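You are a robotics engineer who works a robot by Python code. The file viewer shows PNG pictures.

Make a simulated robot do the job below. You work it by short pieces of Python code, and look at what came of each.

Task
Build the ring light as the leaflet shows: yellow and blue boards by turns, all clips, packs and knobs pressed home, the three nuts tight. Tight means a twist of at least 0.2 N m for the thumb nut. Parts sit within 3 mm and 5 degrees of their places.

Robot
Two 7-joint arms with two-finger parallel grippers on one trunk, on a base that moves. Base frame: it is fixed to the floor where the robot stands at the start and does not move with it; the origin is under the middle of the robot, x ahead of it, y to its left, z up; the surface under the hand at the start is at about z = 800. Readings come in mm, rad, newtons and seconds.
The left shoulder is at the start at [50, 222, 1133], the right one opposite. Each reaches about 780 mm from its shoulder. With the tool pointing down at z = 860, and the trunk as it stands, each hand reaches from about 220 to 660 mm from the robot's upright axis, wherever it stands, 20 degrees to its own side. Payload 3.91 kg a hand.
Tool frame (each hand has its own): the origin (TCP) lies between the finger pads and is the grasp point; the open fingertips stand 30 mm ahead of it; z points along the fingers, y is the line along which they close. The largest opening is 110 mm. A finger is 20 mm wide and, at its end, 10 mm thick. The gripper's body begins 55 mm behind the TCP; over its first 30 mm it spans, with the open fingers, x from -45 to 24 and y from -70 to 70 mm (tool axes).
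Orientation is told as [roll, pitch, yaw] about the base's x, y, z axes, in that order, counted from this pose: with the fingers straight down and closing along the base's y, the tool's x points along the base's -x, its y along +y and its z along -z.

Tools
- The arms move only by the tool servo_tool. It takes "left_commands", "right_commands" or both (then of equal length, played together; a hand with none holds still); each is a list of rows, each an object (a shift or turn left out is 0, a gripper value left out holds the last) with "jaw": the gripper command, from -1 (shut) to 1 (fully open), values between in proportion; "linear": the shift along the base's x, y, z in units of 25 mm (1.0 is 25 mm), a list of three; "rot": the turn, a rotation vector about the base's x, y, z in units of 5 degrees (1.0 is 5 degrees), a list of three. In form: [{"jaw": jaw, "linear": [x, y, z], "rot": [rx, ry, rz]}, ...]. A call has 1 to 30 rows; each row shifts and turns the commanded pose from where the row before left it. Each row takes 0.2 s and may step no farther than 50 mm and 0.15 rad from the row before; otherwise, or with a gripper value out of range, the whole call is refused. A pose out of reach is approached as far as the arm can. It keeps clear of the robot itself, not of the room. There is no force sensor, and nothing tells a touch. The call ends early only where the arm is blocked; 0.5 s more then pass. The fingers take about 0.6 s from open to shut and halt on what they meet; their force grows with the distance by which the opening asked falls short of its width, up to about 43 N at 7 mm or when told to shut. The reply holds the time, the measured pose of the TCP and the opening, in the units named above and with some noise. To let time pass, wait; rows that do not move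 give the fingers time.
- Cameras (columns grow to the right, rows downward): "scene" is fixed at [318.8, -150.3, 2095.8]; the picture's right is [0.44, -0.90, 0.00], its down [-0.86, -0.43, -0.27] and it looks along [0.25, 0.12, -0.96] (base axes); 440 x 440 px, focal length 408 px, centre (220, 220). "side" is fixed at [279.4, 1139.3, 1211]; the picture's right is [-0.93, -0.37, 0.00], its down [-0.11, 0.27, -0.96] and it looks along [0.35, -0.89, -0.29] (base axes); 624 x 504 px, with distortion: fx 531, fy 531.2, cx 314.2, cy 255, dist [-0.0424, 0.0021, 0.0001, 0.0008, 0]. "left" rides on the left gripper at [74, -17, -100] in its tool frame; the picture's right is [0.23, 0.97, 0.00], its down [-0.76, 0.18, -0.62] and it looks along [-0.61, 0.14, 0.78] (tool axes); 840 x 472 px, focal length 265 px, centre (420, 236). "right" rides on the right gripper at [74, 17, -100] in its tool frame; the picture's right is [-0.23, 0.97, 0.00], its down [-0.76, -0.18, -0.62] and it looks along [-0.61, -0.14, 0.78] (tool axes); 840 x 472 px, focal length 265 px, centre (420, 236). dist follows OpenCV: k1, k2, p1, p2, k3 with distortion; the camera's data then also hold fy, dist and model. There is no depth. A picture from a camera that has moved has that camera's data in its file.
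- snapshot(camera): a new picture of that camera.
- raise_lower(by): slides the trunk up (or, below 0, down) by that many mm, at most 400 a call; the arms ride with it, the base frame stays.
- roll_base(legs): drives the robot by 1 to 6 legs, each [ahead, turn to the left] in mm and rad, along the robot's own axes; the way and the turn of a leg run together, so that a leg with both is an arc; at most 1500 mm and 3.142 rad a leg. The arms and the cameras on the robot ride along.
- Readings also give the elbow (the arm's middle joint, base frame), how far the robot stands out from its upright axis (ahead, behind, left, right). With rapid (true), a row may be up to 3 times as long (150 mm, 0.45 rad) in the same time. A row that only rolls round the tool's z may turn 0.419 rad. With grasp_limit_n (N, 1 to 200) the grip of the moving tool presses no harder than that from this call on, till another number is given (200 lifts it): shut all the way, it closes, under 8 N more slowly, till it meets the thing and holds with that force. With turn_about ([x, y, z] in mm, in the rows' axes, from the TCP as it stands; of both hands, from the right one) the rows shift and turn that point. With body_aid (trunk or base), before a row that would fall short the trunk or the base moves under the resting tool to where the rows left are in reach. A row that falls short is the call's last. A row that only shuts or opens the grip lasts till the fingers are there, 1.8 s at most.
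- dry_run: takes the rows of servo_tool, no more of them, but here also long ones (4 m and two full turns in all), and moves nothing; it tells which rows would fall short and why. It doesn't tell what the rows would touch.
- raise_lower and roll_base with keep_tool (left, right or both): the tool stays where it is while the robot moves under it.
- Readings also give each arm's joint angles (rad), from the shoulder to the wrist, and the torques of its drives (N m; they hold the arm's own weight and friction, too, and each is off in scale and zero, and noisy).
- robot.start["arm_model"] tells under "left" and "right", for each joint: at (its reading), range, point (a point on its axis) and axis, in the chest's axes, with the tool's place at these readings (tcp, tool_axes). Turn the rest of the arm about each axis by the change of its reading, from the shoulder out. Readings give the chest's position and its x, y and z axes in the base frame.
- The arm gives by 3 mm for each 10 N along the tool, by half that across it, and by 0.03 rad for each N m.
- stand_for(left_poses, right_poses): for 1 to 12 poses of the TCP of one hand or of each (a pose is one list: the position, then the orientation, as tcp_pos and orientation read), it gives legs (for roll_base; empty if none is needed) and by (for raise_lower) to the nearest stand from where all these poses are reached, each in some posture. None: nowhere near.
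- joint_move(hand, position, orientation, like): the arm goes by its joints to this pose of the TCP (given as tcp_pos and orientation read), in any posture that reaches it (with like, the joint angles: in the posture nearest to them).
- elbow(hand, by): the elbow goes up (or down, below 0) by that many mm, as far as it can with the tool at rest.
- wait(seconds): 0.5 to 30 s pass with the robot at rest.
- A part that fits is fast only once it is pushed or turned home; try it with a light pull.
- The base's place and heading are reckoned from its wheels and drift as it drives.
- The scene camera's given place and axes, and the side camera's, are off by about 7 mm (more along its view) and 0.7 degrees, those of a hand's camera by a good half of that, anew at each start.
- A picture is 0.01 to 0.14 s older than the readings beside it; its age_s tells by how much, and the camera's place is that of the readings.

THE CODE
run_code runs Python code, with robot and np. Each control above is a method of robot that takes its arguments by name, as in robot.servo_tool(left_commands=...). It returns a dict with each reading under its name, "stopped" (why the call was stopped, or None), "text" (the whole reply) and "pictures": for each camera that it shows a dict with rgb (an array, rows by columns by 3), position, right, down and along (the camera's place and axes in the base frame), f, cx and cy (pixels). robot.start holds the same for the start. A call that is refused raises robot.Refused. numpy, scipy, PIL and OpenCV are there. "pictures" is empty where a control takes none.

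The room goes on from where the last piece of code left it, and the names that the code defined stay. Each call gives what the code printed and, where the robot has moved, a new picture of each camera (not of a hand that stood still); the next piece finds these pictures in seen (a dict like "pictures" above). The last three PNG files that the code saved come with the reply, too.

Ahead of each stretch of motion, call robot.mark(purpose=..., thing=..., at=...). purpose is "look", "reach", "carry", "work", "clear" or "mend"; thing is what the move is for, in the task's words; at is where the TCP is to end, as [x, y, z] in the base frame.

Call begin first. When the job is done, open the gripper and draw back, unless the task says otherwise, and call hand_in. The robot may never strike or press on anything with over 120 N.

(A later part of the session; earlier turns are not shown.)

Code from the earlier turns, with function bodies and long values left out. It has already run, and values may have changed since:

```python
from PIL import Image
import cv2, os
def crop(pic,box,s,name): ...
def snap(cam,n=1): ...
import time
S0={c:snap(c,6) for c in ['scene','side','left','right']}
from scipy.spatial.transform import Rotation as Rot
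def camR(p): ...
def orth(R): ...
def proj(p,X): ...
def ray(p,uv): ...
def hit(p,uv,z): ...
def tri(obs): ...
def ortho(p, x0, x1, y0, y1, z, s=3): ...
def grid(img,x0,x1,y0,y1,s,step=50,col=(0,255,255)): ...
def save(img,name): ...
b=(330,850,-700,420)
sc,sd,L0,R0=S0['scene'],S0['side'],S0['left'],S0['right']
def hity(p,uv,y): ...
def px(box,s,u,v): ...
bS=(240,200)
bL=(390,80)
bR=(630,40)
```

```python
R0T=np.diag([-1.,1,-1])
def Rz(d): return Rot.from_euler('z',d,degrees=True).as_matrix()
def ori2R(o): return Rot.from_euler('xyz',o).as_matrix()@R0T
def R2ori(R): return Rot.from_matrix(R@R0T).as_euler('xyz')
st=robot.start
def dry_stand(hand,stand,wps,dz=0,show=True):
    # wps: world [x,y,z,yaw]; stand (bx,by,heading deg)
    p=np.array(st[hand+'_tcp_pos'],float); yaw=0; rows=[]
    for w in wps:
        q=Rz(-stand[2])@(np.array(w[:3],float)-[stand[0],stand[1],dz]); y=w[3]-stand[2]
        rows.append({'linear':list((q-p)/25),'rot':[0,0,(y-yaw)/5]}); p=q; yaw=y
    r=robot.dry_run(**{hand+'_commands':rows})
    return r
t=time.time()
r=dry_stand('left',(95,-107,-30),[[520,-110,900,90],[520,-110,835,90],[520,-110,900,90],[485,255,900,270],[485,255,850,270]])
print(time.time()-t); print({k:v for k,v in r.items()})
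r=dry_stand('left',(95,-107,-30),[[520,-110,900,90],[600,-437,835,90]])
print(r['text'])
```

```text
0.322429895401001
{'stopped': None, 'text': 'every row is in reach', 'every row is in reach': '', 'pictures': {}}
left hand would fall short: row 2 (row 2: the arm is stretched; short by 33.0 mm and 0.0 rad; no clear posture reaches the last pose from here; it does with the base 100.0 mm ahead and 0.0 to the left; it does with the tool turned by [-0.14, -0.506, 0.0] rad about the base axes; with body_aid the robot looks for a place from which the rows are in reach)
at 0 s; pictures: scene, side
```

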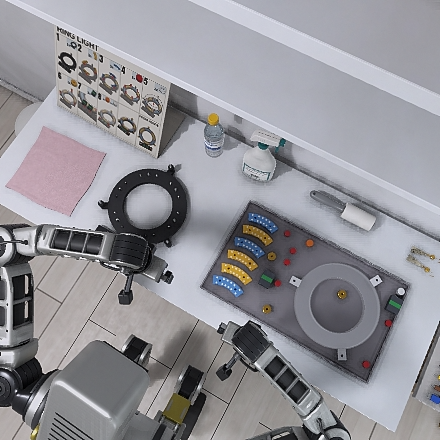

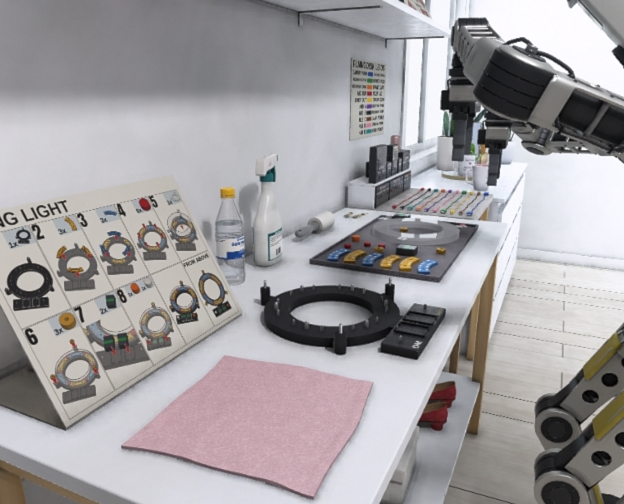

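```python
import re
def first_short(r):
    if 'every row is in reach' in r['text']: return None
    m=re.search(r'row (\d+): ([^;]*);',r['text']); 
    return int(m.group(1)),m.group(2)
sh=np.array([50,222.])
def wp(a,d,z): 
    b=np.degrees(np.arccos(min(1,np.hypot(d,z+190-1133)/587)))
    return [sh[0]+d*np.cos(np.radians(a)),sh[1]+d*np.sin(np.radians(a)),z,a-b+170]
for dz in (0,):
  for a in range(-60,151,15):
    pre=[[395,82,1000,40]]+[wp(x,470,900) for x in np.linspace(-20,a,5)]
    res=[]
    for ds in (list(range(470,600,10)),list(range(470,130,-20))):
        w=pre+[wp(a,d,835) for d in ds]
        f=first_short(dry_stand('left',(0,0,0),w,dz))
        res.append('all' if f is None else (('pre',f) if f[0]<=len(pre) else (ds[f[0]-len(pre)-1],f[1])))
    print(dz,a,res)
```

```text
0 -60 [('pre', (5, 'the arm would meet the other arm')), ('pre', (5, 'the arm would meet the other arm'))]
0 -45 [('pre', (6, 'the arm would meet the other arm')), ('pre', (6, 'the arm would meet the other arm'))]
0 -30 [(580, 'joint 2 at its end (1 is at the shoulder)'), (170, 'joint 4 at its end (1 is at the shoulder)')]
0 -15 [(580, 'the arm is stretched'), (170, 'joint 4 at its end (1 is at the shoulder)')]
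0 0 [(580, 'joint 4 at its end (1 is at the shoulder)'), (170, 'joint 4 at its end (1 is at the shoulder)')]
0 15 [(580, 'joint 4 at its end (1 is at the shoulder)'), (170, 'joint 4 at its end (1 is at the shoulder)')]
0 30 [(580, 'the arm is stretched'), (170, 'joint 4 at its end (1 is at the shoulder)')]
0 45 [(580, 'the arm is stretched'), (170, 'joint 4 at its end (1 is at the shoulder)')]
0 60 [(580, 'the arm is stretched'), (170, 'joint 4 at its end (1 is at the shoulder)')]
0 75 [(580, 'the arm is stretched'), (170, 'joint 4 at its end (1 is at the shoulder)')]
0 90 [(590, 'joint 3 at its end (1 is at the shoulder)'), (170, 'joint 4 at its end (1 is at the shoulder)')]
0 105 [(580, 'joint 4 at its end (1 is at the shoulder)'), (170, 'joint 4 at its end (1 is at the shoulder)')]
0 120 [(580, 'the arm is stretched'), (170, 'joint 4 at its end (1 is at the shoulder)')]
0 135 [('pre', (6, 'joint 2, 3 at its end (1 is at the shoulder)')), ('pre', (6, 'joint 2, 3 at its end (1 is at the shoulder)'))]
0 150 [('pre', (6, 'joint 2, 3 at its end (1 is at the shoulder)')), ('pre', (6, 'joint 2, 3 at its end (1 is at the shoulder)'))]
at 0 s; pictures: scene, side
```

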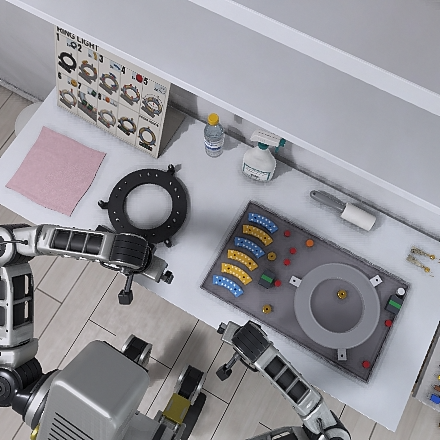

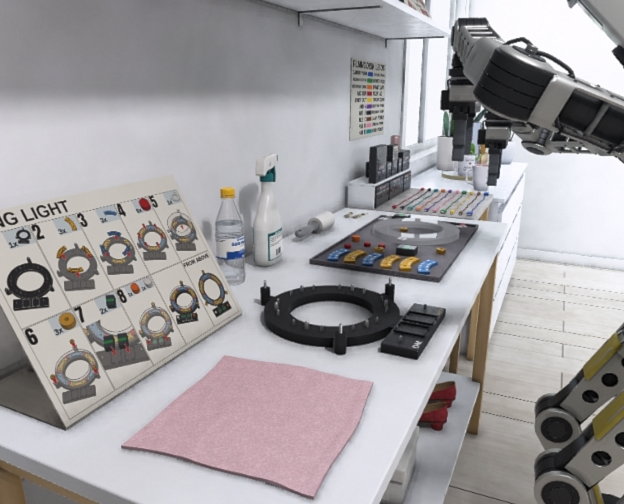

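```python
def pose(r,h): return np.array(r[h+'_tcp_pos'],float), ori2R(r[h+'_orientation'])
NOM={}
for h in ('left','right'):
    p,R=pose(st,h); c=st['pictures'][h]
    NOM[h]=(R.T@(c['position']-p), orth(R.T@camR(c)))
    print(h,NOM[h][0],np.round(NOM[h][1].T,4).tolist())
def zoom(pic,box,s,pts=None,col=(0,255,0),gam=1.0,lines=None):
    rgb=pic['rgb'] if isinstance(pic,dict) else pic
    x0,y0,x1,y1=[int(v) for v in box]
    im=np.array(Image.fromarray(rgb).crop((x0,y0,x1,y1)).resize((int((x1-x0)*s),int((y1-y0)*s)),Image.BICUBIC))
    if gam!=1: im=(255*(im/255.)**gam).astype(np.uint8)
    im=np.ascontiguousarray(im)
    if pts is not None:
        for u,v in pts: cv2.drawMarker(im,(int(round((u-x0)*s-.5)),int(round((v-y0)*s-.5))),col,0,9,1)
    if lines is not None:
        for L in lines:
            q=np.round(((np.array(L)-[x0,y0])*s-.5)*16).astype(np.int32)
            cv2.polylines(im,[q],False,col,1,cv2.LINE_AA,4)
    return im
ims=[]
for h in ('left','right'):
    p,R=pose(st,h); c=S0[h]
    pts=proj(c,np.array([p+R@np.array([x,y,z]) for x in(-10,10) for y in(-65,-55,55,65) for z in (30,0)]))
    ims.append(zoom(c,(220,120,620,320),3.5,pts,gam=.6))
save(np.vstack(ims),'a.png')
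save(zoom(R0,(260,0,840,160),2.6,gam=1.8),'b.png')
```

```text
left [ 74.02 -16.73 -98.95] [[0.2267, 0.974, -0.0012], [-0.7635, 0.177, -0.621], [-0.6046, 0.1417, 0.7838]]
right [  73.88   18.97 -100.19] [[-0.2294, 0.9733, 0.0018], [-0.7612, -0.1783, -0.6235], [-0.6066, -0.1444, 0.7818]]
at 0 s; pictures: a.png, b.png
```

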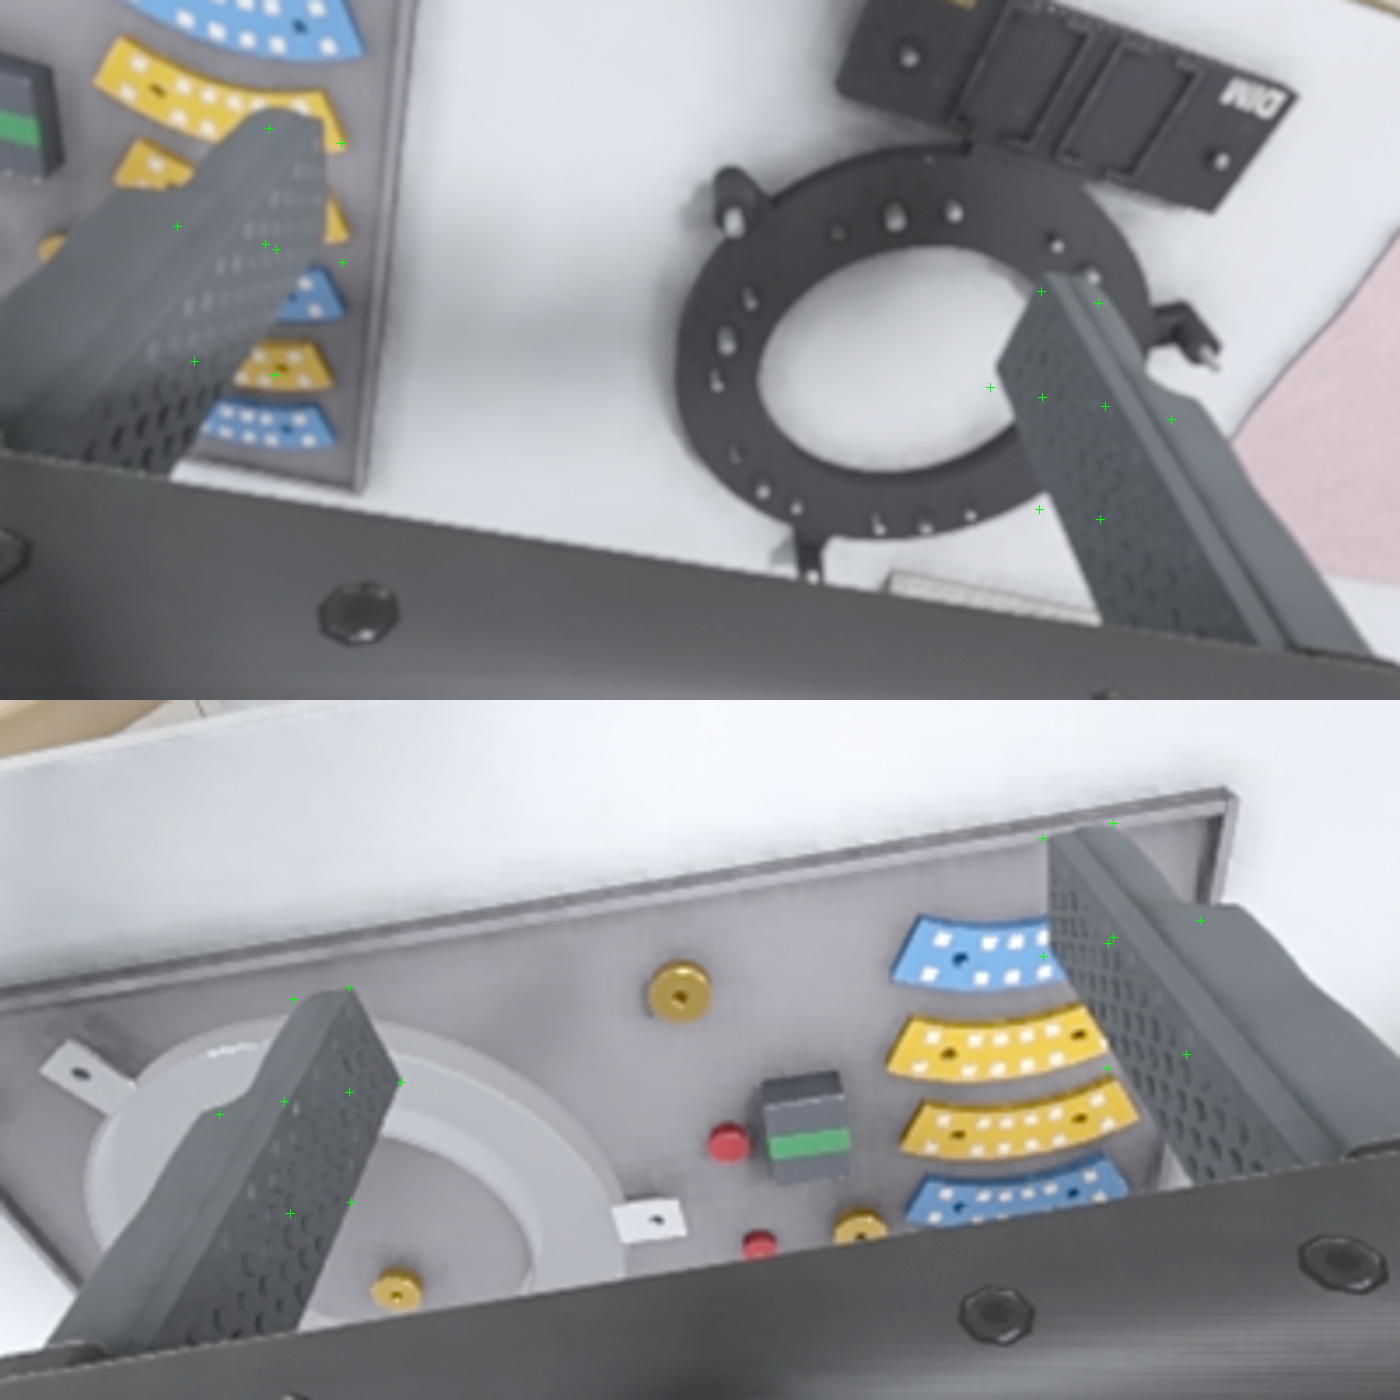

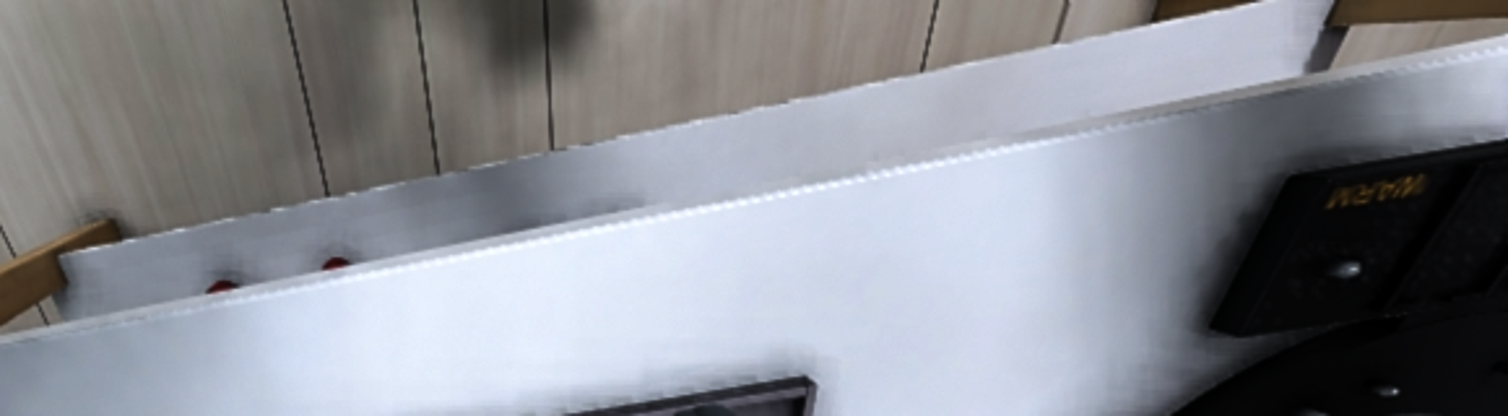

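```python
for i in range(3):
    r=robot.snapshot(camera='right'); p=r['pictures']['right']; print(list(r.keys()),p['position'],np.round(p['along'],4).tolist(),p['age_s'])
for i in range(3):
    r=robot.wait(seconds=0.5); print(r['time_s'],r['right_tcp_pos'],r['right_orientation'],r['left_tcp_pos'],r['left_joint angles'],r['left_joint torques'],r['robot x, y, heading'],r['chest position'],r['left_grip_width'])
    p=robot.snapshot(camera='right')['pictures']['right']; print('   ',p['position'],np.round(p['along'],4).tolist())
for z in (180,220):
    print(z,[hit(R0,(260+u/2.6,v/2.6),z) for u,v in [(65,255),(550,150),(920,72),(1250,2)]], hit(sd,(479,383),z))
print([hit(R0,(260+u/2.6,v/2.6),800) for u,v in [(0,335),(660,205),(1400,65)]])
```

```text
['stopped', 'text', 'taken', 'pictures'] [ 273.8 -186.4 1141.8] [0.6059, -0.1422, -0.7827] 0.134
['stopped', 'text', 'taken', 'pictures'] [ 273.8 -186.4 1141.8] [0.6059, -0.1422, -0.7827] 0.134
['stopped', 'text', 'taken', 'pictures'] [ 273.8 -186.4 1141.8] [0.6059, -0.1422, -0.7827] 0.134
0.5 [347.6, -205.0, 1041.5] [0.002, 0.001, 0.001] [395.0, 82.1, 1127.7] [1.916, 0.48, -1.388, 1.705, -1.206, 1.855, -1.834] [13.73, -0.58, 5.56, -2.26, 0.1, -0.08, 0.14] [-1.7, -3.0, 0.0] [-0.1, -0.3, 1133.1] 110.0
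    [ 273.7 -186.4 1141.8] [0.606, -0.142, -0.7827]
1.0 [347.6, -205.0, 1041.5] [0.002, 0.001, 0.001] [395.0, 82.1, 1127.7] [1.916, 0.48, -1.388, 1.705, -1.206, 1.855, -1.834] [12.65, -0.88, 5.57, -2.44, 0.05, 0.0, 0.1] [-1.7, -3.0, 0.0] [-0.1, -0.3, 1133.1] 110.0
    [ 273.7 -186.4 1141.8] [0.6059, -0.1421, -0.7827]
1.5 [347.6, -205.1, 1041.5] [0.002, 0.001, 0.001] [395.0, 82.1, 1127.7] [1.916, 0.48, -1.388, 1.705, -1.206, 1.855, -1.834] [13.3, -0.73, 5.15, -2.04, 0.05, -0.06, 0.18] [-1.7, -3.0, 0.0] [-0.1, -0.3, 1133.1] 110.0
    [ 273.8 -186.4 1141.8] [0.6059, -0.1421, -0.7827]
180 [array([ 354.76, -660.1 ,  180.  ]), array([384.11, -52.49, 180.  ]), array([405.51, 350.6 , 180.  ]), array([422.3 , 674.05, 180.  ])] [ 349.89 -709.18  180.  ]
220 [array([ 351.4, -640.4,  220. ]), array([379.52, -58.06, 220.  ]), array([400.03, 328.27, 220.  ]), array([416.12, 638.26, 220.  ])] [ 347.15 -637.46  220.  ]
[array([ 326.69, -403.69,  800.  ]), array([343.55, -94.88, 800.  ]), array([360.84, 185.28, 800.  ])]
at 2 s; pictures: scene, side
```

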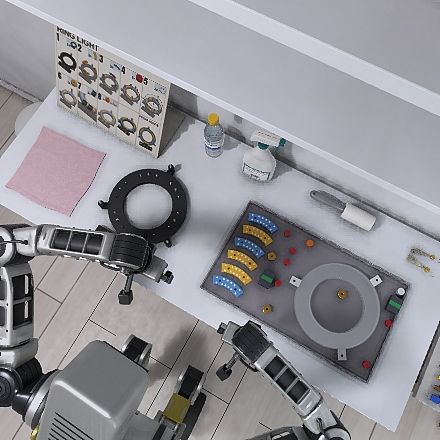

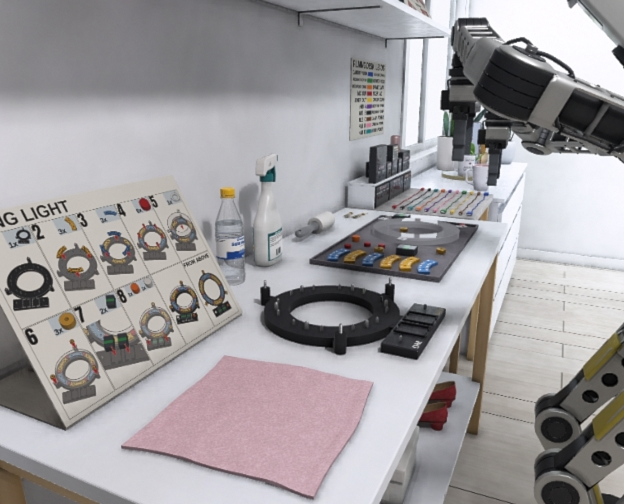

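```python
def planeview(pic,O,ex,ey,w,h,s):
    # image x along ex, image y along ey, O = centre
    a=(np.arange(int(w*s))+.5)/s-w/2; b=(np.arange(int(h*s))+.5)/s-h/2
    A,B=np.meshgrid(a,b)
    X=np.array(O,float)+A.reshape(-1,1)*np.array(ex,float)+B.reshape(-1,1)*np.array(ey,float)
    m=(proj(pic,X)-.5).reshape(A.shape+(2,)).astype(np.float32)
    return cv2.remap(pic['rgb'],m[...,0],m[...,1],cv2.INTER_CUBIC)
def gam(im,g): return (255*(im/255.)**g).astype(np.uint8)
p,R=pose(st,'right')
im=gam(planeview(R0,p+R@[10,0,-10],R@[0,1,0],R@[0,0,1],200,100,7),.6).copy()
for y in range(-90,91,10):
    for z in range(-50,40,10): cv2.drawMarker(im,(int((y+100)*7),int((z+60)*7)),(0,255,0) if (y and z) else (255,0,0),0,5,1)
save(im,'a.png')
C=np.array([592,247.])
def ringpt(a,r,z,yaw): return [C[0]+r*np.cos(np.radians(a-4.3)),C[1]+r*np.sin(np.radians(a-4.3)),z,yaw]
def up(w,z=900): return [w[0],w[1],z,w[3]]
A=(100,-150,-42)
picks=[[522,-110,835,86],[568,-110,835,86],[664,-117,835,86],[474,-105,835,266],[616,-112,835,86],[710,-117,835,86]]
places=[ringpt(180,104,845,266),ringpt(-60,104,845,26),ringpt(60,104,845,146),ringpt(-120,104,845,146),ringpt(120,104,845,206),ringpt(0,104,845,86)]
for pk,pl in zip(picks,places):
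    print(pk,dry_stand('left',A,[up(pk),pk,up(pk),up(pl),pl,up(pl),up(pk)])['text'])
for w in [[712,-205,835,90],[665,-245,835,90],[547,-243,835,90],ringpt(150,104,850,150),ringpt(90,104,850,150),ringpt(0,148,870,320),ringpt(120,148,870,320)]:
    print(np.round(w),dry_stand('left',A,[up(picks[0]),up(w),w])['text'])
```

```text
[522, -110, 835, 86] every row is in reach
[568, -110, 835, 86] every row is in reach
[664, -117, 835, 86] every row is in reach
[474, -105, 835, 266] left hand would fall short: row 1, 3, 4, 7 (row 1: joint 4 at its end (1 is at the shoulder); short by 28.0 mm and 0.454 rad; the last pose is in reach with the trunk moved by 50.0 mm; with body_aid the robot looks for a place from which the rows are in reach)
[616, -112, 835, 86] every row is in reach
[710, -117, 835, 86] every row is in reach
[ 712 -205  835   90] every row is in reach
[ 665 -245  835   90] every row is in reach
[ 547 -243  835   90] every row is in reach
[506. 306. 850. 150.] every row is in reach
[600. 351. 850. 150.] every row is in reach
[740. 236. 870. 320.] every row is in reach
[528. 380. 870. 320.] every row is in reach
at 2 s; pictures: scene, side, a.png
```

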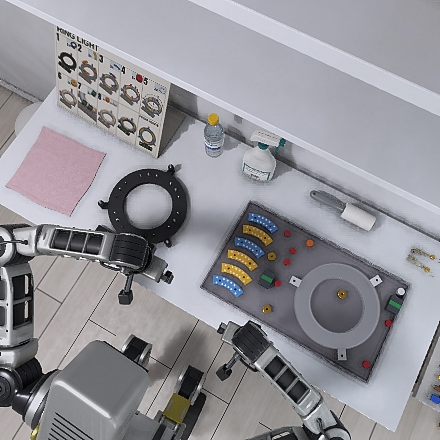

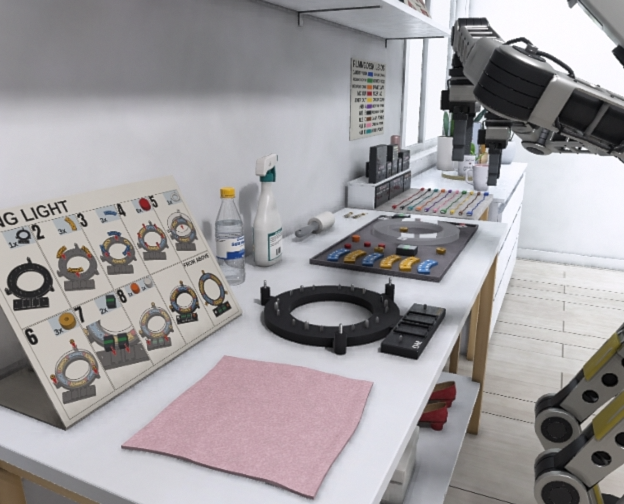

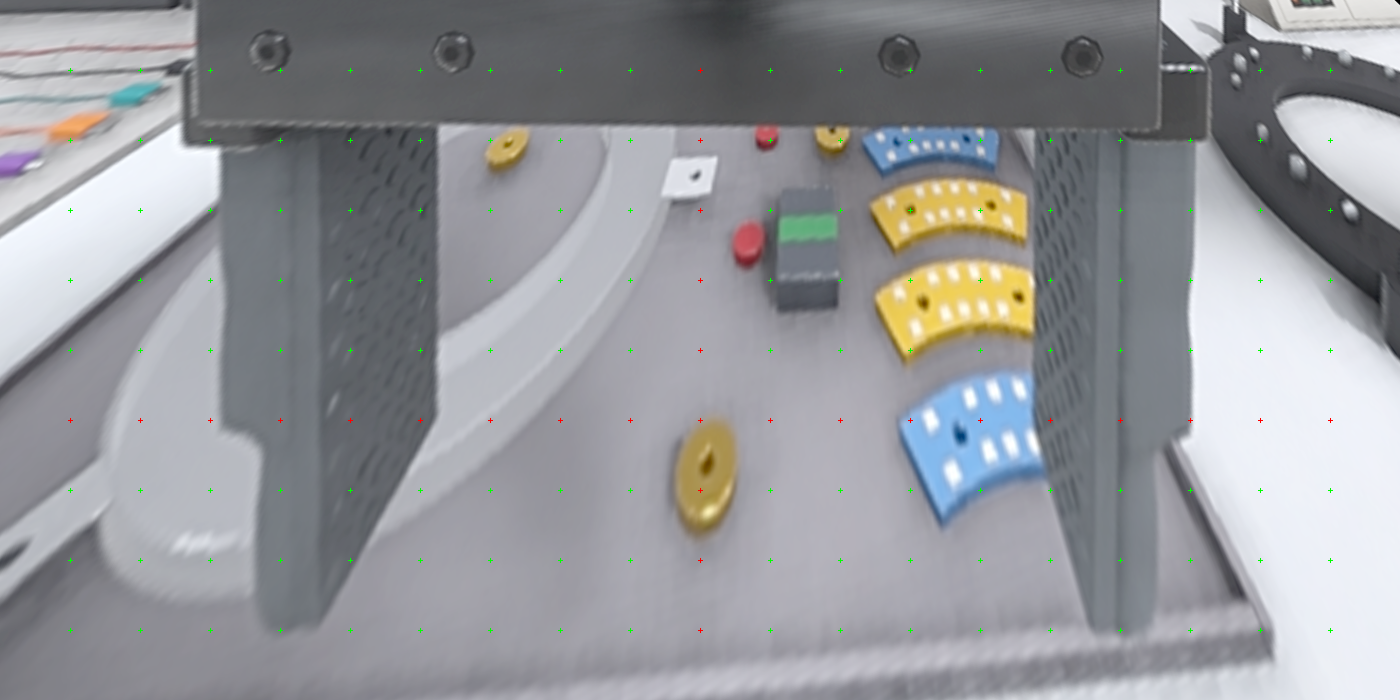

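```python
def short(r):
    f=first_short(r); return 'ok' if f is None else f
for A in [(85,-94,-48),(62,-96,-57)]:
    print(A)
    for pk,pl in zip(picks,places):
        print('  ',short(dry_stand('left',A,[[560,-150,950,60],up(pk,880),pk,up(pk,880),up(pl,890),pl,up(pl,890),up(pk,880)])))
for A in [(112,-176,-57),(110,-183,-54),(112,-140,-70),(112,-140,-50)]:
    print(A)
    for name,w in [('clipfar',[[500,-400,900,60],[587,-597,880,60],[587,-597,835,60]]),('clip2',[[500,-400,900,60],[445,-578,880,60],[445,-578,835,60]]),
       ('post-30',[ringpt(-30,104,890,150),ringpt(-30,104,850,150)]),('post-90',[ringpt(-90,104,890,150),ringpt(-90,104,850,150)]),
       ('leftstud',[ringpt(120,148,900,200),ringpt(120,148,870,370),ringpt(120,148,870,200),ringpt(120,148,870,60)]),
       ('farstud',[ringpt(0,148,900,200),ringpt(0,148,870,350),ringpt(0,148,870,200),ringpt(0,148,870,40)]),
       ('rightstud',[ringpt(-120,148,900,200),ringpt(-120,148,870,330),ringpt(-120,148,870,200),ringpt(-120,148,870,20)]),
       ('nutnear',[[500,-245,900,60],[460,-245,880,60],[460,-245,835,60]])]:
        print('  ',name,short(dry_stand('left',A,[[600,-150,950,60]]+w)))
```

```text
(85, -94, -48)
   ok
   ok
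   ok
   (2, 'joint 6, 7 at its end (1 is at the shoulder)')
   ok
   ok
(62, -96, -57)
   ok
   ok
   ok
   (2, 'joint 3, 4, 7 at its end (1 is at the shoulder)')
   ok
   ok
(112, -176, -57)
   clipfar ok
   clip2 ok
   post-30 ok
   post-90 ok
   leftstud (2, 'joint 2 at its end (1 is at the shoulder)')
   farstud ok
   rightstud (2, 'joint 2 at its end (1 is at the shoulder)')
   nutnear (3, 'joint 4 at its end (1 is at the shoulder)')
(110, -183, -54)
   clipfar ok
   clip2 ok
   post-30 ok
   post-90 ok
   leftstud (2, 'joint 2 at its end (1 is at the shoulder)')
   farstud ok
   rightstud (2, 'joint 2 at its end (1 is at the shoulder)')
   nutnear (3, 'joint 4 at its end (1 is at the shoulder)')
(112, -140, -70)
   clipfar ok
   clip2 ok
   post-30 (2, 'joint 2 at its end (1 is at the shoulder)')
   post-90 (2, 'joint 2 at its end (1 is at the shoulder)')
   leftstud (2, 'joint 2 at its end (1 is at the shoulder)')
   farstud ok
   rightstud (2, 'joint 2 at its end (1 is at the shoulder)')
   nutnear (2, 'joint 4 at its end (1 is at the shoulder)')
(112, -140, -50)
   clipfar (3, 'the arm is stretched')
   clip2 ok
   post-30 ok
   post-90 ok
   leftstud ok
   farstud ok
   rightstud ok
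   nutnear ok
at 2 s; pictures: scene, side
```

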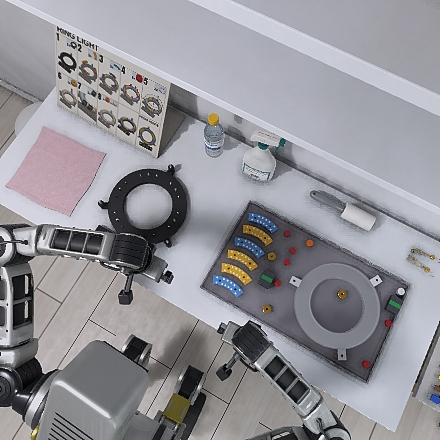

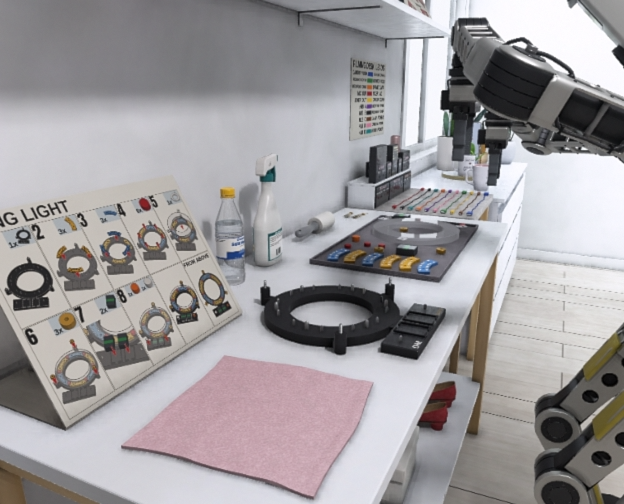

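```python
LOG=[]; PICS={}
STATE={'r':robot.start}
def rd(r=None):
    r=r or STATE['r']; return r
def yawof(R): 
    M=R@R0T; return np.degrees(np.arctan2(M[1,0],M[0,0]))
def note(r,h=None):
    STATE['r']=r; LOG.append(r)
    if r.get('stopped'): print('STOPPED:',r['stopped'])
    for hh in ([h] if h else ['left','right']):
        print(hh,'t=%.1f'%r['time_s'],r[hh+'_tcp_pos'],r[hh+'_orientation'],'w',r[hh+'_grip_width'],'q',r[hh+'_joint angles'],'elb',r[hh+'_elbow'])
    return r
def look(name,h,n=3):
    p=snap(h,n); r=STATE['r']; p['tcp'],p['R']=pose(r,h); p['w']=r[h+'_grip_width']; p['hand']=h; p['q']=r[h+'_joint angles']
    PICS[name]=p
    rel=p['R'].T@(p['position']-p['tcp'])
    print(name,'cam rel',rel,'rot dev mrad',1000*Rot.from_matrix(p['R'].T@orth(camR(p))@NOM[h][1].T).as_rotvec())
    return p
for h in ('left','right'):
    p=dict(S0[h]); p['tcp'],p['R']=pose(st,h); p['w']=110; p['hand']=h; PICS['start_'+h]=p
robot.mark(purpose='reach',thing='yellow board',at=[420,-335,1128])
r=note(robot.roll_base(legs=[[0,-np.radians(48)],[127,0]]))
print(r['text'])
look('A0','left'); look('A0r','right');
```

```text
STOPPED: stopped in leg 2: the robot was blocked (the scanner: something stands in the base's way); the commanded pose is now the measured one
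left t=9.6 [399.8, -329.6, 1127.7] [0.001, 0.002, -0.846] w 110.0 q [1.916, 0.48, -1.388, 1.705, -1.208, 1.855, -1.833] elb [536.5, -86.1, 1231.8]
right t=9.6 [153.4, -483.1, 1042.1] [0.001, -0.001, -0.848] w 110.0 q [1.377, 0.899, -0.97, 2.152, -1.421, 2.009, -1.892] elb [-95.0, -566.6, 1105.8]
time_s: 9.6
left_tcp_pos: [399.8, -329.6, 1127.7]
left_orientation: [0.001, 0.002, -0.846]
left_grip_width: 110.0
left_joint angles: [1.916, 0.48, -1.388, 1.705, -1.208, 1.855, -1.833]
left_joint torques: [12.93, -0.54, 5.67, -2.32, 0.09, -0.03, 0.16]
left_elbow: [536.5, -86.1, 1231.8]
right_tcp_pos: [153.4, -483.1, 1042.1]
right_orientation: [0.001, -0.001, -0.848]
right_grip_width: 110.0
right_joint angles: [1.377, 0.899, -0.97, 2.152, -1.421, 2.009, -1.892]
right_joint torques: [13.69, 0.12, 3.34, -0.99, -0.17, 0.24, 0.14]
right_elbow: [-95.0, -566.6, 1105.8]
trunk travel left (down, up): [-375.0, 107.0]
robot x, y, heading: [79.2, -85.2, -0.846]
stands out: [440.0, 293.0, 405.0, 514.0]
chest position: [76.9, -86.3, 1133.8]
chest axes: [[0.6621, -0.7494, 0.0], [0.7494, 0.6621, 0.0], [0.0, 0.0, 1.0]]
stopped in leg 2: the robot was blocked (the scanner: something stands in the base's way); the commanded pose is now the measured one
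A0 cam rel [ 74.94 -15.06 -99.97] rot dev mrad [ 2.49 -7.58 -0.9 ]
A0r cam rel [ 74.99  18.06 -99.66] rot dev mrad [-1.17  0.89 -2.73]
at 10 s; pictures: scene, right, left, side
```

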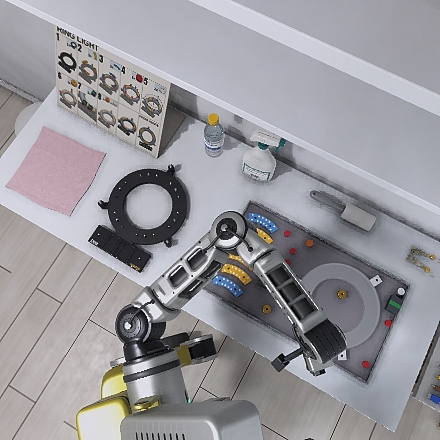

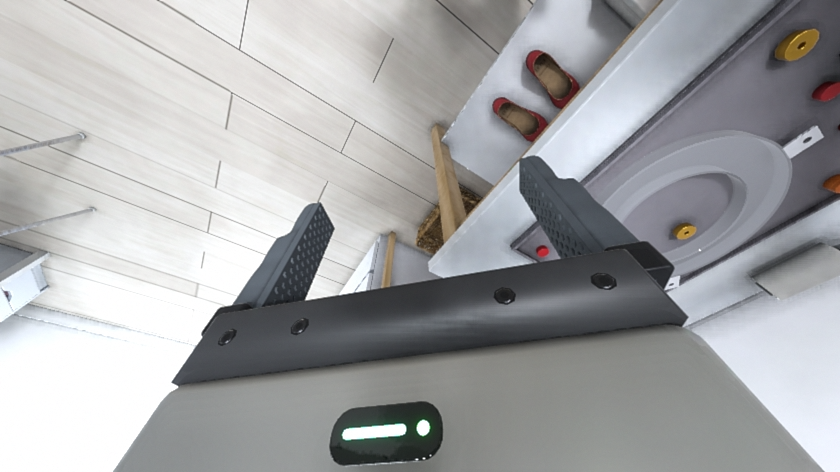

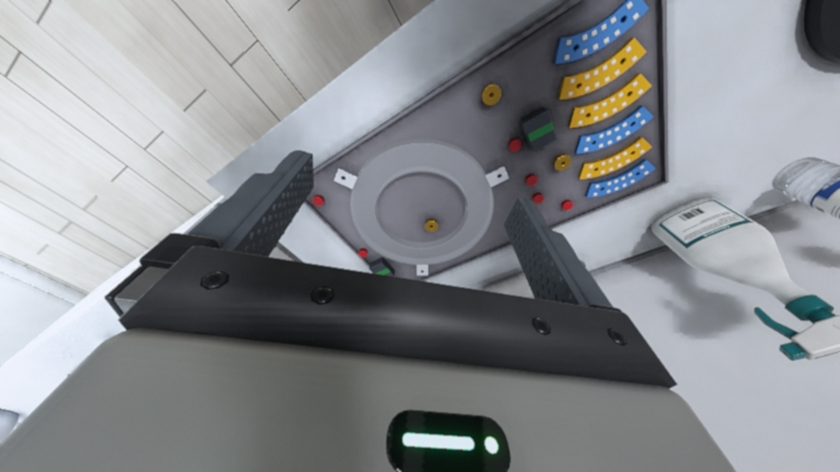

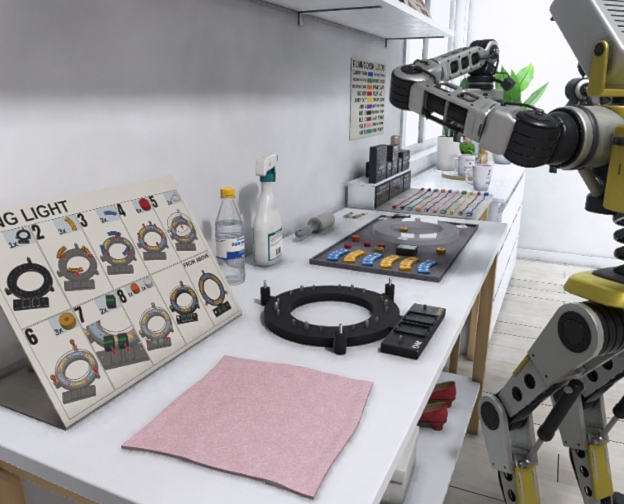

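```python
def fk(h,q):
    m=robot.start['arm_model'][h]
    p=np.array(m['tcp'],float); R=np.array(m['tool_axes'],float).T
    for i in range(6,-1,-1):
        a=np.array(m['axis'][i]); a=a/np.linalg.norm(a); o=np.array(m['point'][i])
        Q=Rot.from_rotvec(a*(q[i]-m['at'][i])).as_matrix()
        p=o+Q@(p-o); R=Q@R
    return p,R
for n in ['start_left','A0','start_right','A0r']:
    p=PICS[n]; print(n,p['position'],np.round(camR(p).T,4).tolist(),'tcp',p['tcp'])
for n,m in [('start_left','A0'),('start_right','A0r')]:
    a,b=PICS[n],PICS[m]
    D=orth(camR(b))@orth(camR(a)).T
    print('cam motion rotvec',np.round(Rot.from_matrix(D).as_rotvec(),4).tolist(),'t',b['position']-D@a['position'])
    D=b['R']@a['R'].T
    print('tcp motion rotvec',np.round(Rot.from_matrix(D).as_rotvec(),4).tolist(),'t',b['tcp']-Rz(-48.48)@a['tcp'], 'cam t',b['position']-Rz(-48.48)@a['position'])
b=(380,780,-650,-10)
save(np.vstack([grid(ortho(PICS['A0'],*b,808,2),*b,2)]),'a.png')
```

```text
start_left [ 320.8   65.3 1226.5] [[-0.2277, 0.9738, 0.0007], [0.7622, 0.1778, 0.6226], [0.6061, 0.1423, -0.7826]] tcp [ 395.    82.1 1127.7]
A0 [ 338.9 -283.7 1227.8] [[0.5781, 0.816, -0.0016], [0.6375, -0.4505, 0.625], [0.5093, -0.3623, -0.7806]] tcp [ 399.8 -329.6 1127.7]
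start_right [ 273.8 -186.4 1141.8] [[0.2284, 0.9735, -0.0], [0.762, -0.1787, 0.6224], [0.6059, -0.1422, -0.7827]] tcp [ 347.6 -205.1 1041.5]
A0r [ 117.2 -414.9 1141.7] [[0.8804, 0.4742, 0.0004], [0.3707, -0.6886, 0.6232], [0.2958, -0.5485, -0.782]] tcp [ 153.4 -483.1 1042.1]
cam motion rotvec [-0.0029, -0.0027, -0.8461] t [ 78.9  -91.3    0.26]
tcp motion rotvec [0.0026, 0.0033, -0.847] t [ 76.49 -88.28   0.  ] cam t [ 77.36 -86.8    1.3 ]
cam motion rotvec [-0.0003, -0.0011, -0.8463] t [ 76.3  -87.16  -0.37]
tcp motion rotvec [-0.0018, -0.0015, -0.849] t [ 76.55 -86.89   0.6 ] cam t [ 75.27 -86.34  -0.1 ]
at 10 s; pictures: a.png
```

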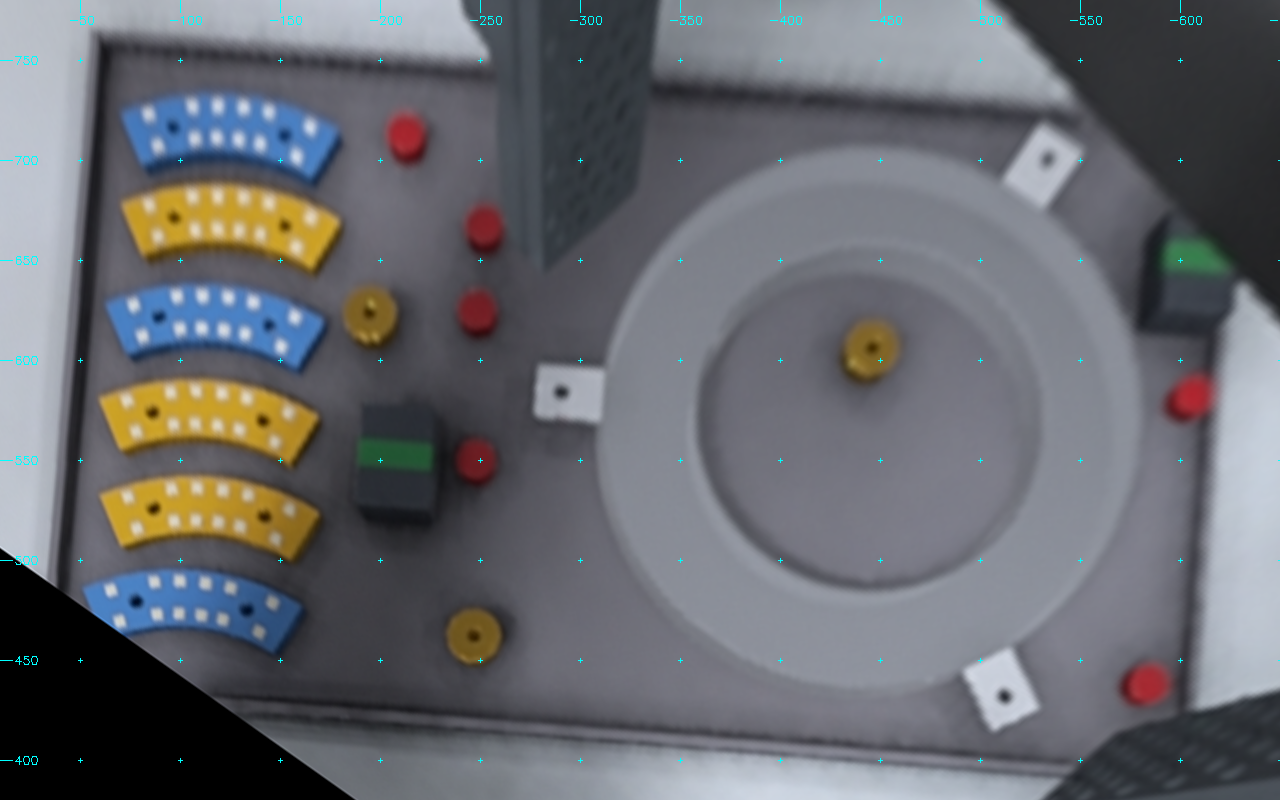

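```python
CMD={}; JAW={'left':110.,'right':110.}
def sync(h,yaw=None):
    p,R=pose(STATE['r'],h); CMD[h]={'p':p,'yaw':yawof(R) if yaw is None else yaw}
sync('left',-48.48); sync('right',-48.48)
def prof(n,ramp=2):
    # eased 0..1 over n rows
    v=np.array([min(1,(i+1)/(ramp+1),(n-i)/(ramp+1)) for i in range(n)]); return np.cumsum(v)/v.sum()
def nrows(d,vmax,ramp=2):
    n=1
    while abs(d)*np.diff(np.r_[0,prof(n,ramp)]).max()>vmax: n+=1
    return n
def plan(h,p1,yaw1=None,zc=None,w=None,lift=22,drop=12,vxy=38,vz=24,wwin=(0.1,0.9),via=None):
    p0=CMD[h]['p'].copy(); y0=CMD[h]['yaw']; p1=np.array(p1,float); yaw1=y0 if yaw1 is None else yaw1
    if via is None: path=lambda s: p0[:2]+(p1[:2]-p0[:2])*s; L=np.linalg.norm(p1[:2]-p0[:2])
    else:
        v=np.array(via[:2],float); path=lambda s:(1-s)**2*p0[:2]+2*s*(1-s)*v+s*s*p1[:2]; L=2*max(np.linalg.norm(v-p0[:2]),np.linalg.norm(p1[:2]-v))
    if zc is None:
        n=max(nrows(np.hypot(L,p1[2]-p0[2]),vxy),nrows(yaw1-y0,8.4)); s=prof(n)
        P=np.array([np.r_[path(x),p0[2]+(p1[2]-p0[2])*x] for x in s]); Y=y0+(yaw1-y0)*s
    else:
        nu=nrows(zc-p0[2],vz,1) if abs(zc-p0[2])>.01 else 0; nd=nrows(zc-p1[2],vz,1) if abs(zc-p1[2])>.01 else 0
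        zu=(zc-p0[2])*prof(nu,1) if nu else np.zeros(0); zd=(p1[2]-zc)*prof(nd,1) if nd else np.zeros(0)
        k0=int(np.argmax(zu>=min(lift,zc-p0[2])-1e-6))+1 if (nu and lift>0 and zc>p0[2]) else 0
        k1=(nd-1-int(np.argmax(zc+zd<p1[2]+drop-1e-6)))+1 if (nd and drop>0) else 0
        nt=max(nrows(L,vxy),nrows(yaw1-y0,8.4)); n=max(k0+nt+k1,nu+nd); nt=n-k0-k1
        s=np.r_[np.zeros(k0),prof(nt),np.ones(k1)]
        Z=p0[2]+np.r_[zu,np.full(n-nu,zc-p0[2])]+np.r_[np.zeros(n-nd),zd]
        P=np.array([np.r_[path(x),z] for x,z in zip(s,Z)]); Y=y0+(yaw1-y0)*s
    w0=JAW[h]; w=w0 if w is None else w
    W=w0+(w-w0)*np.clip((s-wwin[0])/(wwin[1]-wwin[0]),0,1)
    return P,Y,W
def torows(h,P,Y,W):
    p=CMD[h]['p']; y=CMD[h]['yaw']; rows=[]
    for a,b,c in zip(P,Y,W):
        rows.append({'jaw':float(np.clip(c/55-1,-1,1)),'linear':[float(x) for x in (a-p)/25],'rot':[0,0,float((b-y)/5)]}); p=a; y=b
    return rows
def check(h,P,Y,W):
    k=max(1,int(np.ceil(len(P)/30))); idx=list(range(len(P)-1,-1,-k))[::-1]
    return robot.dry_run(**{h+'_commands':torows(h,P[idx],Y[idx],W[idx])})['text']
HIST=[]
def play(h,P,Y,W,dry=True,quiet=False,**kw):
    P=np.array(P,float);Y=np.array(Y,float);W=np.array(W,float)
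    if dry:
        t=check(h,P,Y,W)
        if 'every row is in reach' not in t: raise RuntimeError(t)
    for i in range(0,len(P),30):
        sl=slice(i,i+30)
        r=robot.servo_tool(**{h+'_commands':torows(h,P[sl],Y[sl],W[sl])},**kw)
        CMD[h]={'p':P[sl][-1].copy(),'yaw':float(Y[sl][-1])}; JAW[h]=float(W[sl][-1]); STATE['r']=r; LOG.append(r)
        p,R=pose(r,h); e=p-CMD[h]['p']; er=Rot.from_matrix(R@(Rz(CMD[h]['yaw'])@R0T).T).as_rotvec()
        HIST.append(dict(h=h,cmd=CMD[h]['p'].copy(),yaw=CMD[h]['yaw'],p=p,R=R,q=r[h+'_joint angles'],tq=r[h+'_joint torques'],w=r[h+'_grip_width'],t=r['time_s'],chest=r['chest position'],base=r['robot x, y, heading']))
        if not quiet: print('%s t=%.1f n=%d cmd'%(h,r['time_s'],len(P[sl])),CMD[h]['p'],'%.1f'%CMD[h]['yaw'],'err',e,'mrad',np.round(er*1000),'w',r[h+'_grip_width'],'q',np.array(r[h+'_joint angles']),'elb z',r[h+'_elbow'][2])
        if r.get('stopped'):
            print('STOPPED',r['stopped'],r['text']); raise RuntimeError('stopped')
    return r
def go(h,p1,yaw1=None,dry=True,limit=None,**kw):
    k={} if limit is None else {'grasp_limit_n':limit}
    return play(h,*plan(h,p1,yaw1,**kw),dry=dry,**k)
robot.mark(purpose='reach',thing='yellow board',at=[527,-115,835])
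go('left',[490,-200,1000],20,w=75); look('A1','left',2)
go('left',[527,-115,895],86,w=42); look('A2','left',2);
save(PICS['A1']['rgb'],'a.png')
```

```text
left t=12.2 n=11 cmd [ 490. -200. 1000.] 20.0 err [ 1.4  2.1 -1.9] mrad [-3. -0.  2.] w 74.9 q [ 1.83  1.09 -1.66  2.15 -1.4   1.62 -0.89] elb z 1167.0
A1 cam rel [ 74.46 -16.95 -99.98] rot dev mrad [-1.42 -1.08  0.36]
left t=14.7 n=10 cmd [ 527. -115.  895.] 86.0 err [ 1.1  0.7 -1.8] mrad [-2.  4. -2.] w 42.7 q [ 1.62  1.43 -1.82  2.24 -1.69  1.41  0.03] elb z 1131.3
A2 cam rel [  74.16  -15.44 -101.31] rot dev mrad [ 1.05 -2.99 -0.03]
at 15 s; pictures: scene, left, side, a.png
```

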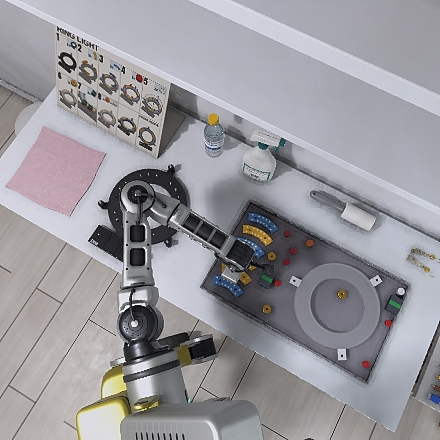

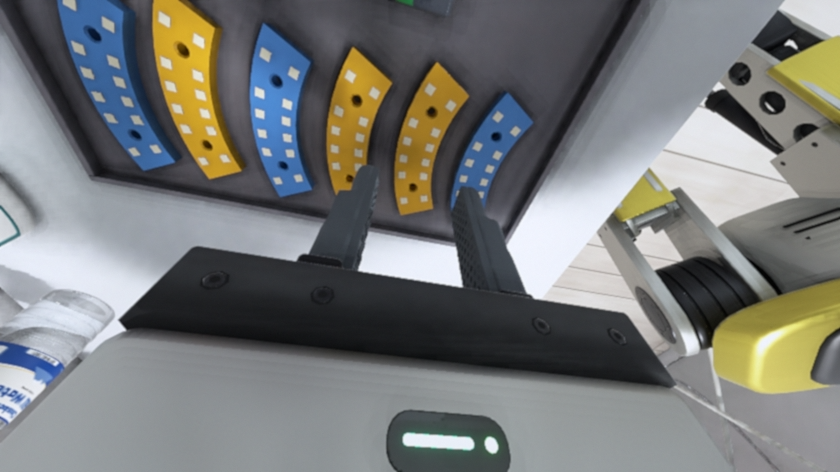

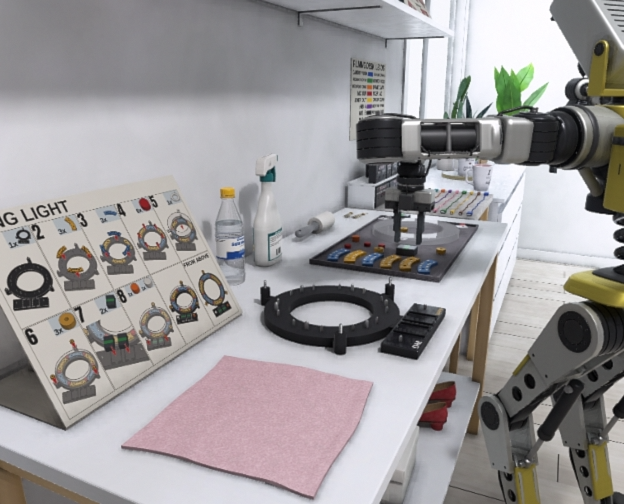

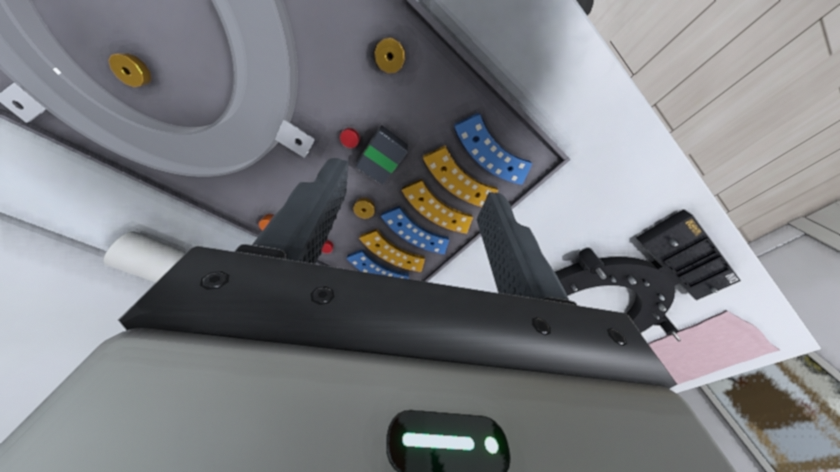

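```python
b=(440,750,-190,-40)
save(np.hstack([grid(ortho(PICS[n],*b,808,3.4),*b,3.4,step=25) for n in ['A2','A1','A0']]),'a.png')
save(zoom(PICS['A2'],(300,30,560,300),5,gam=.7),'b.png')
```

```text
at 15 s; pictures: a.png, b.png
```

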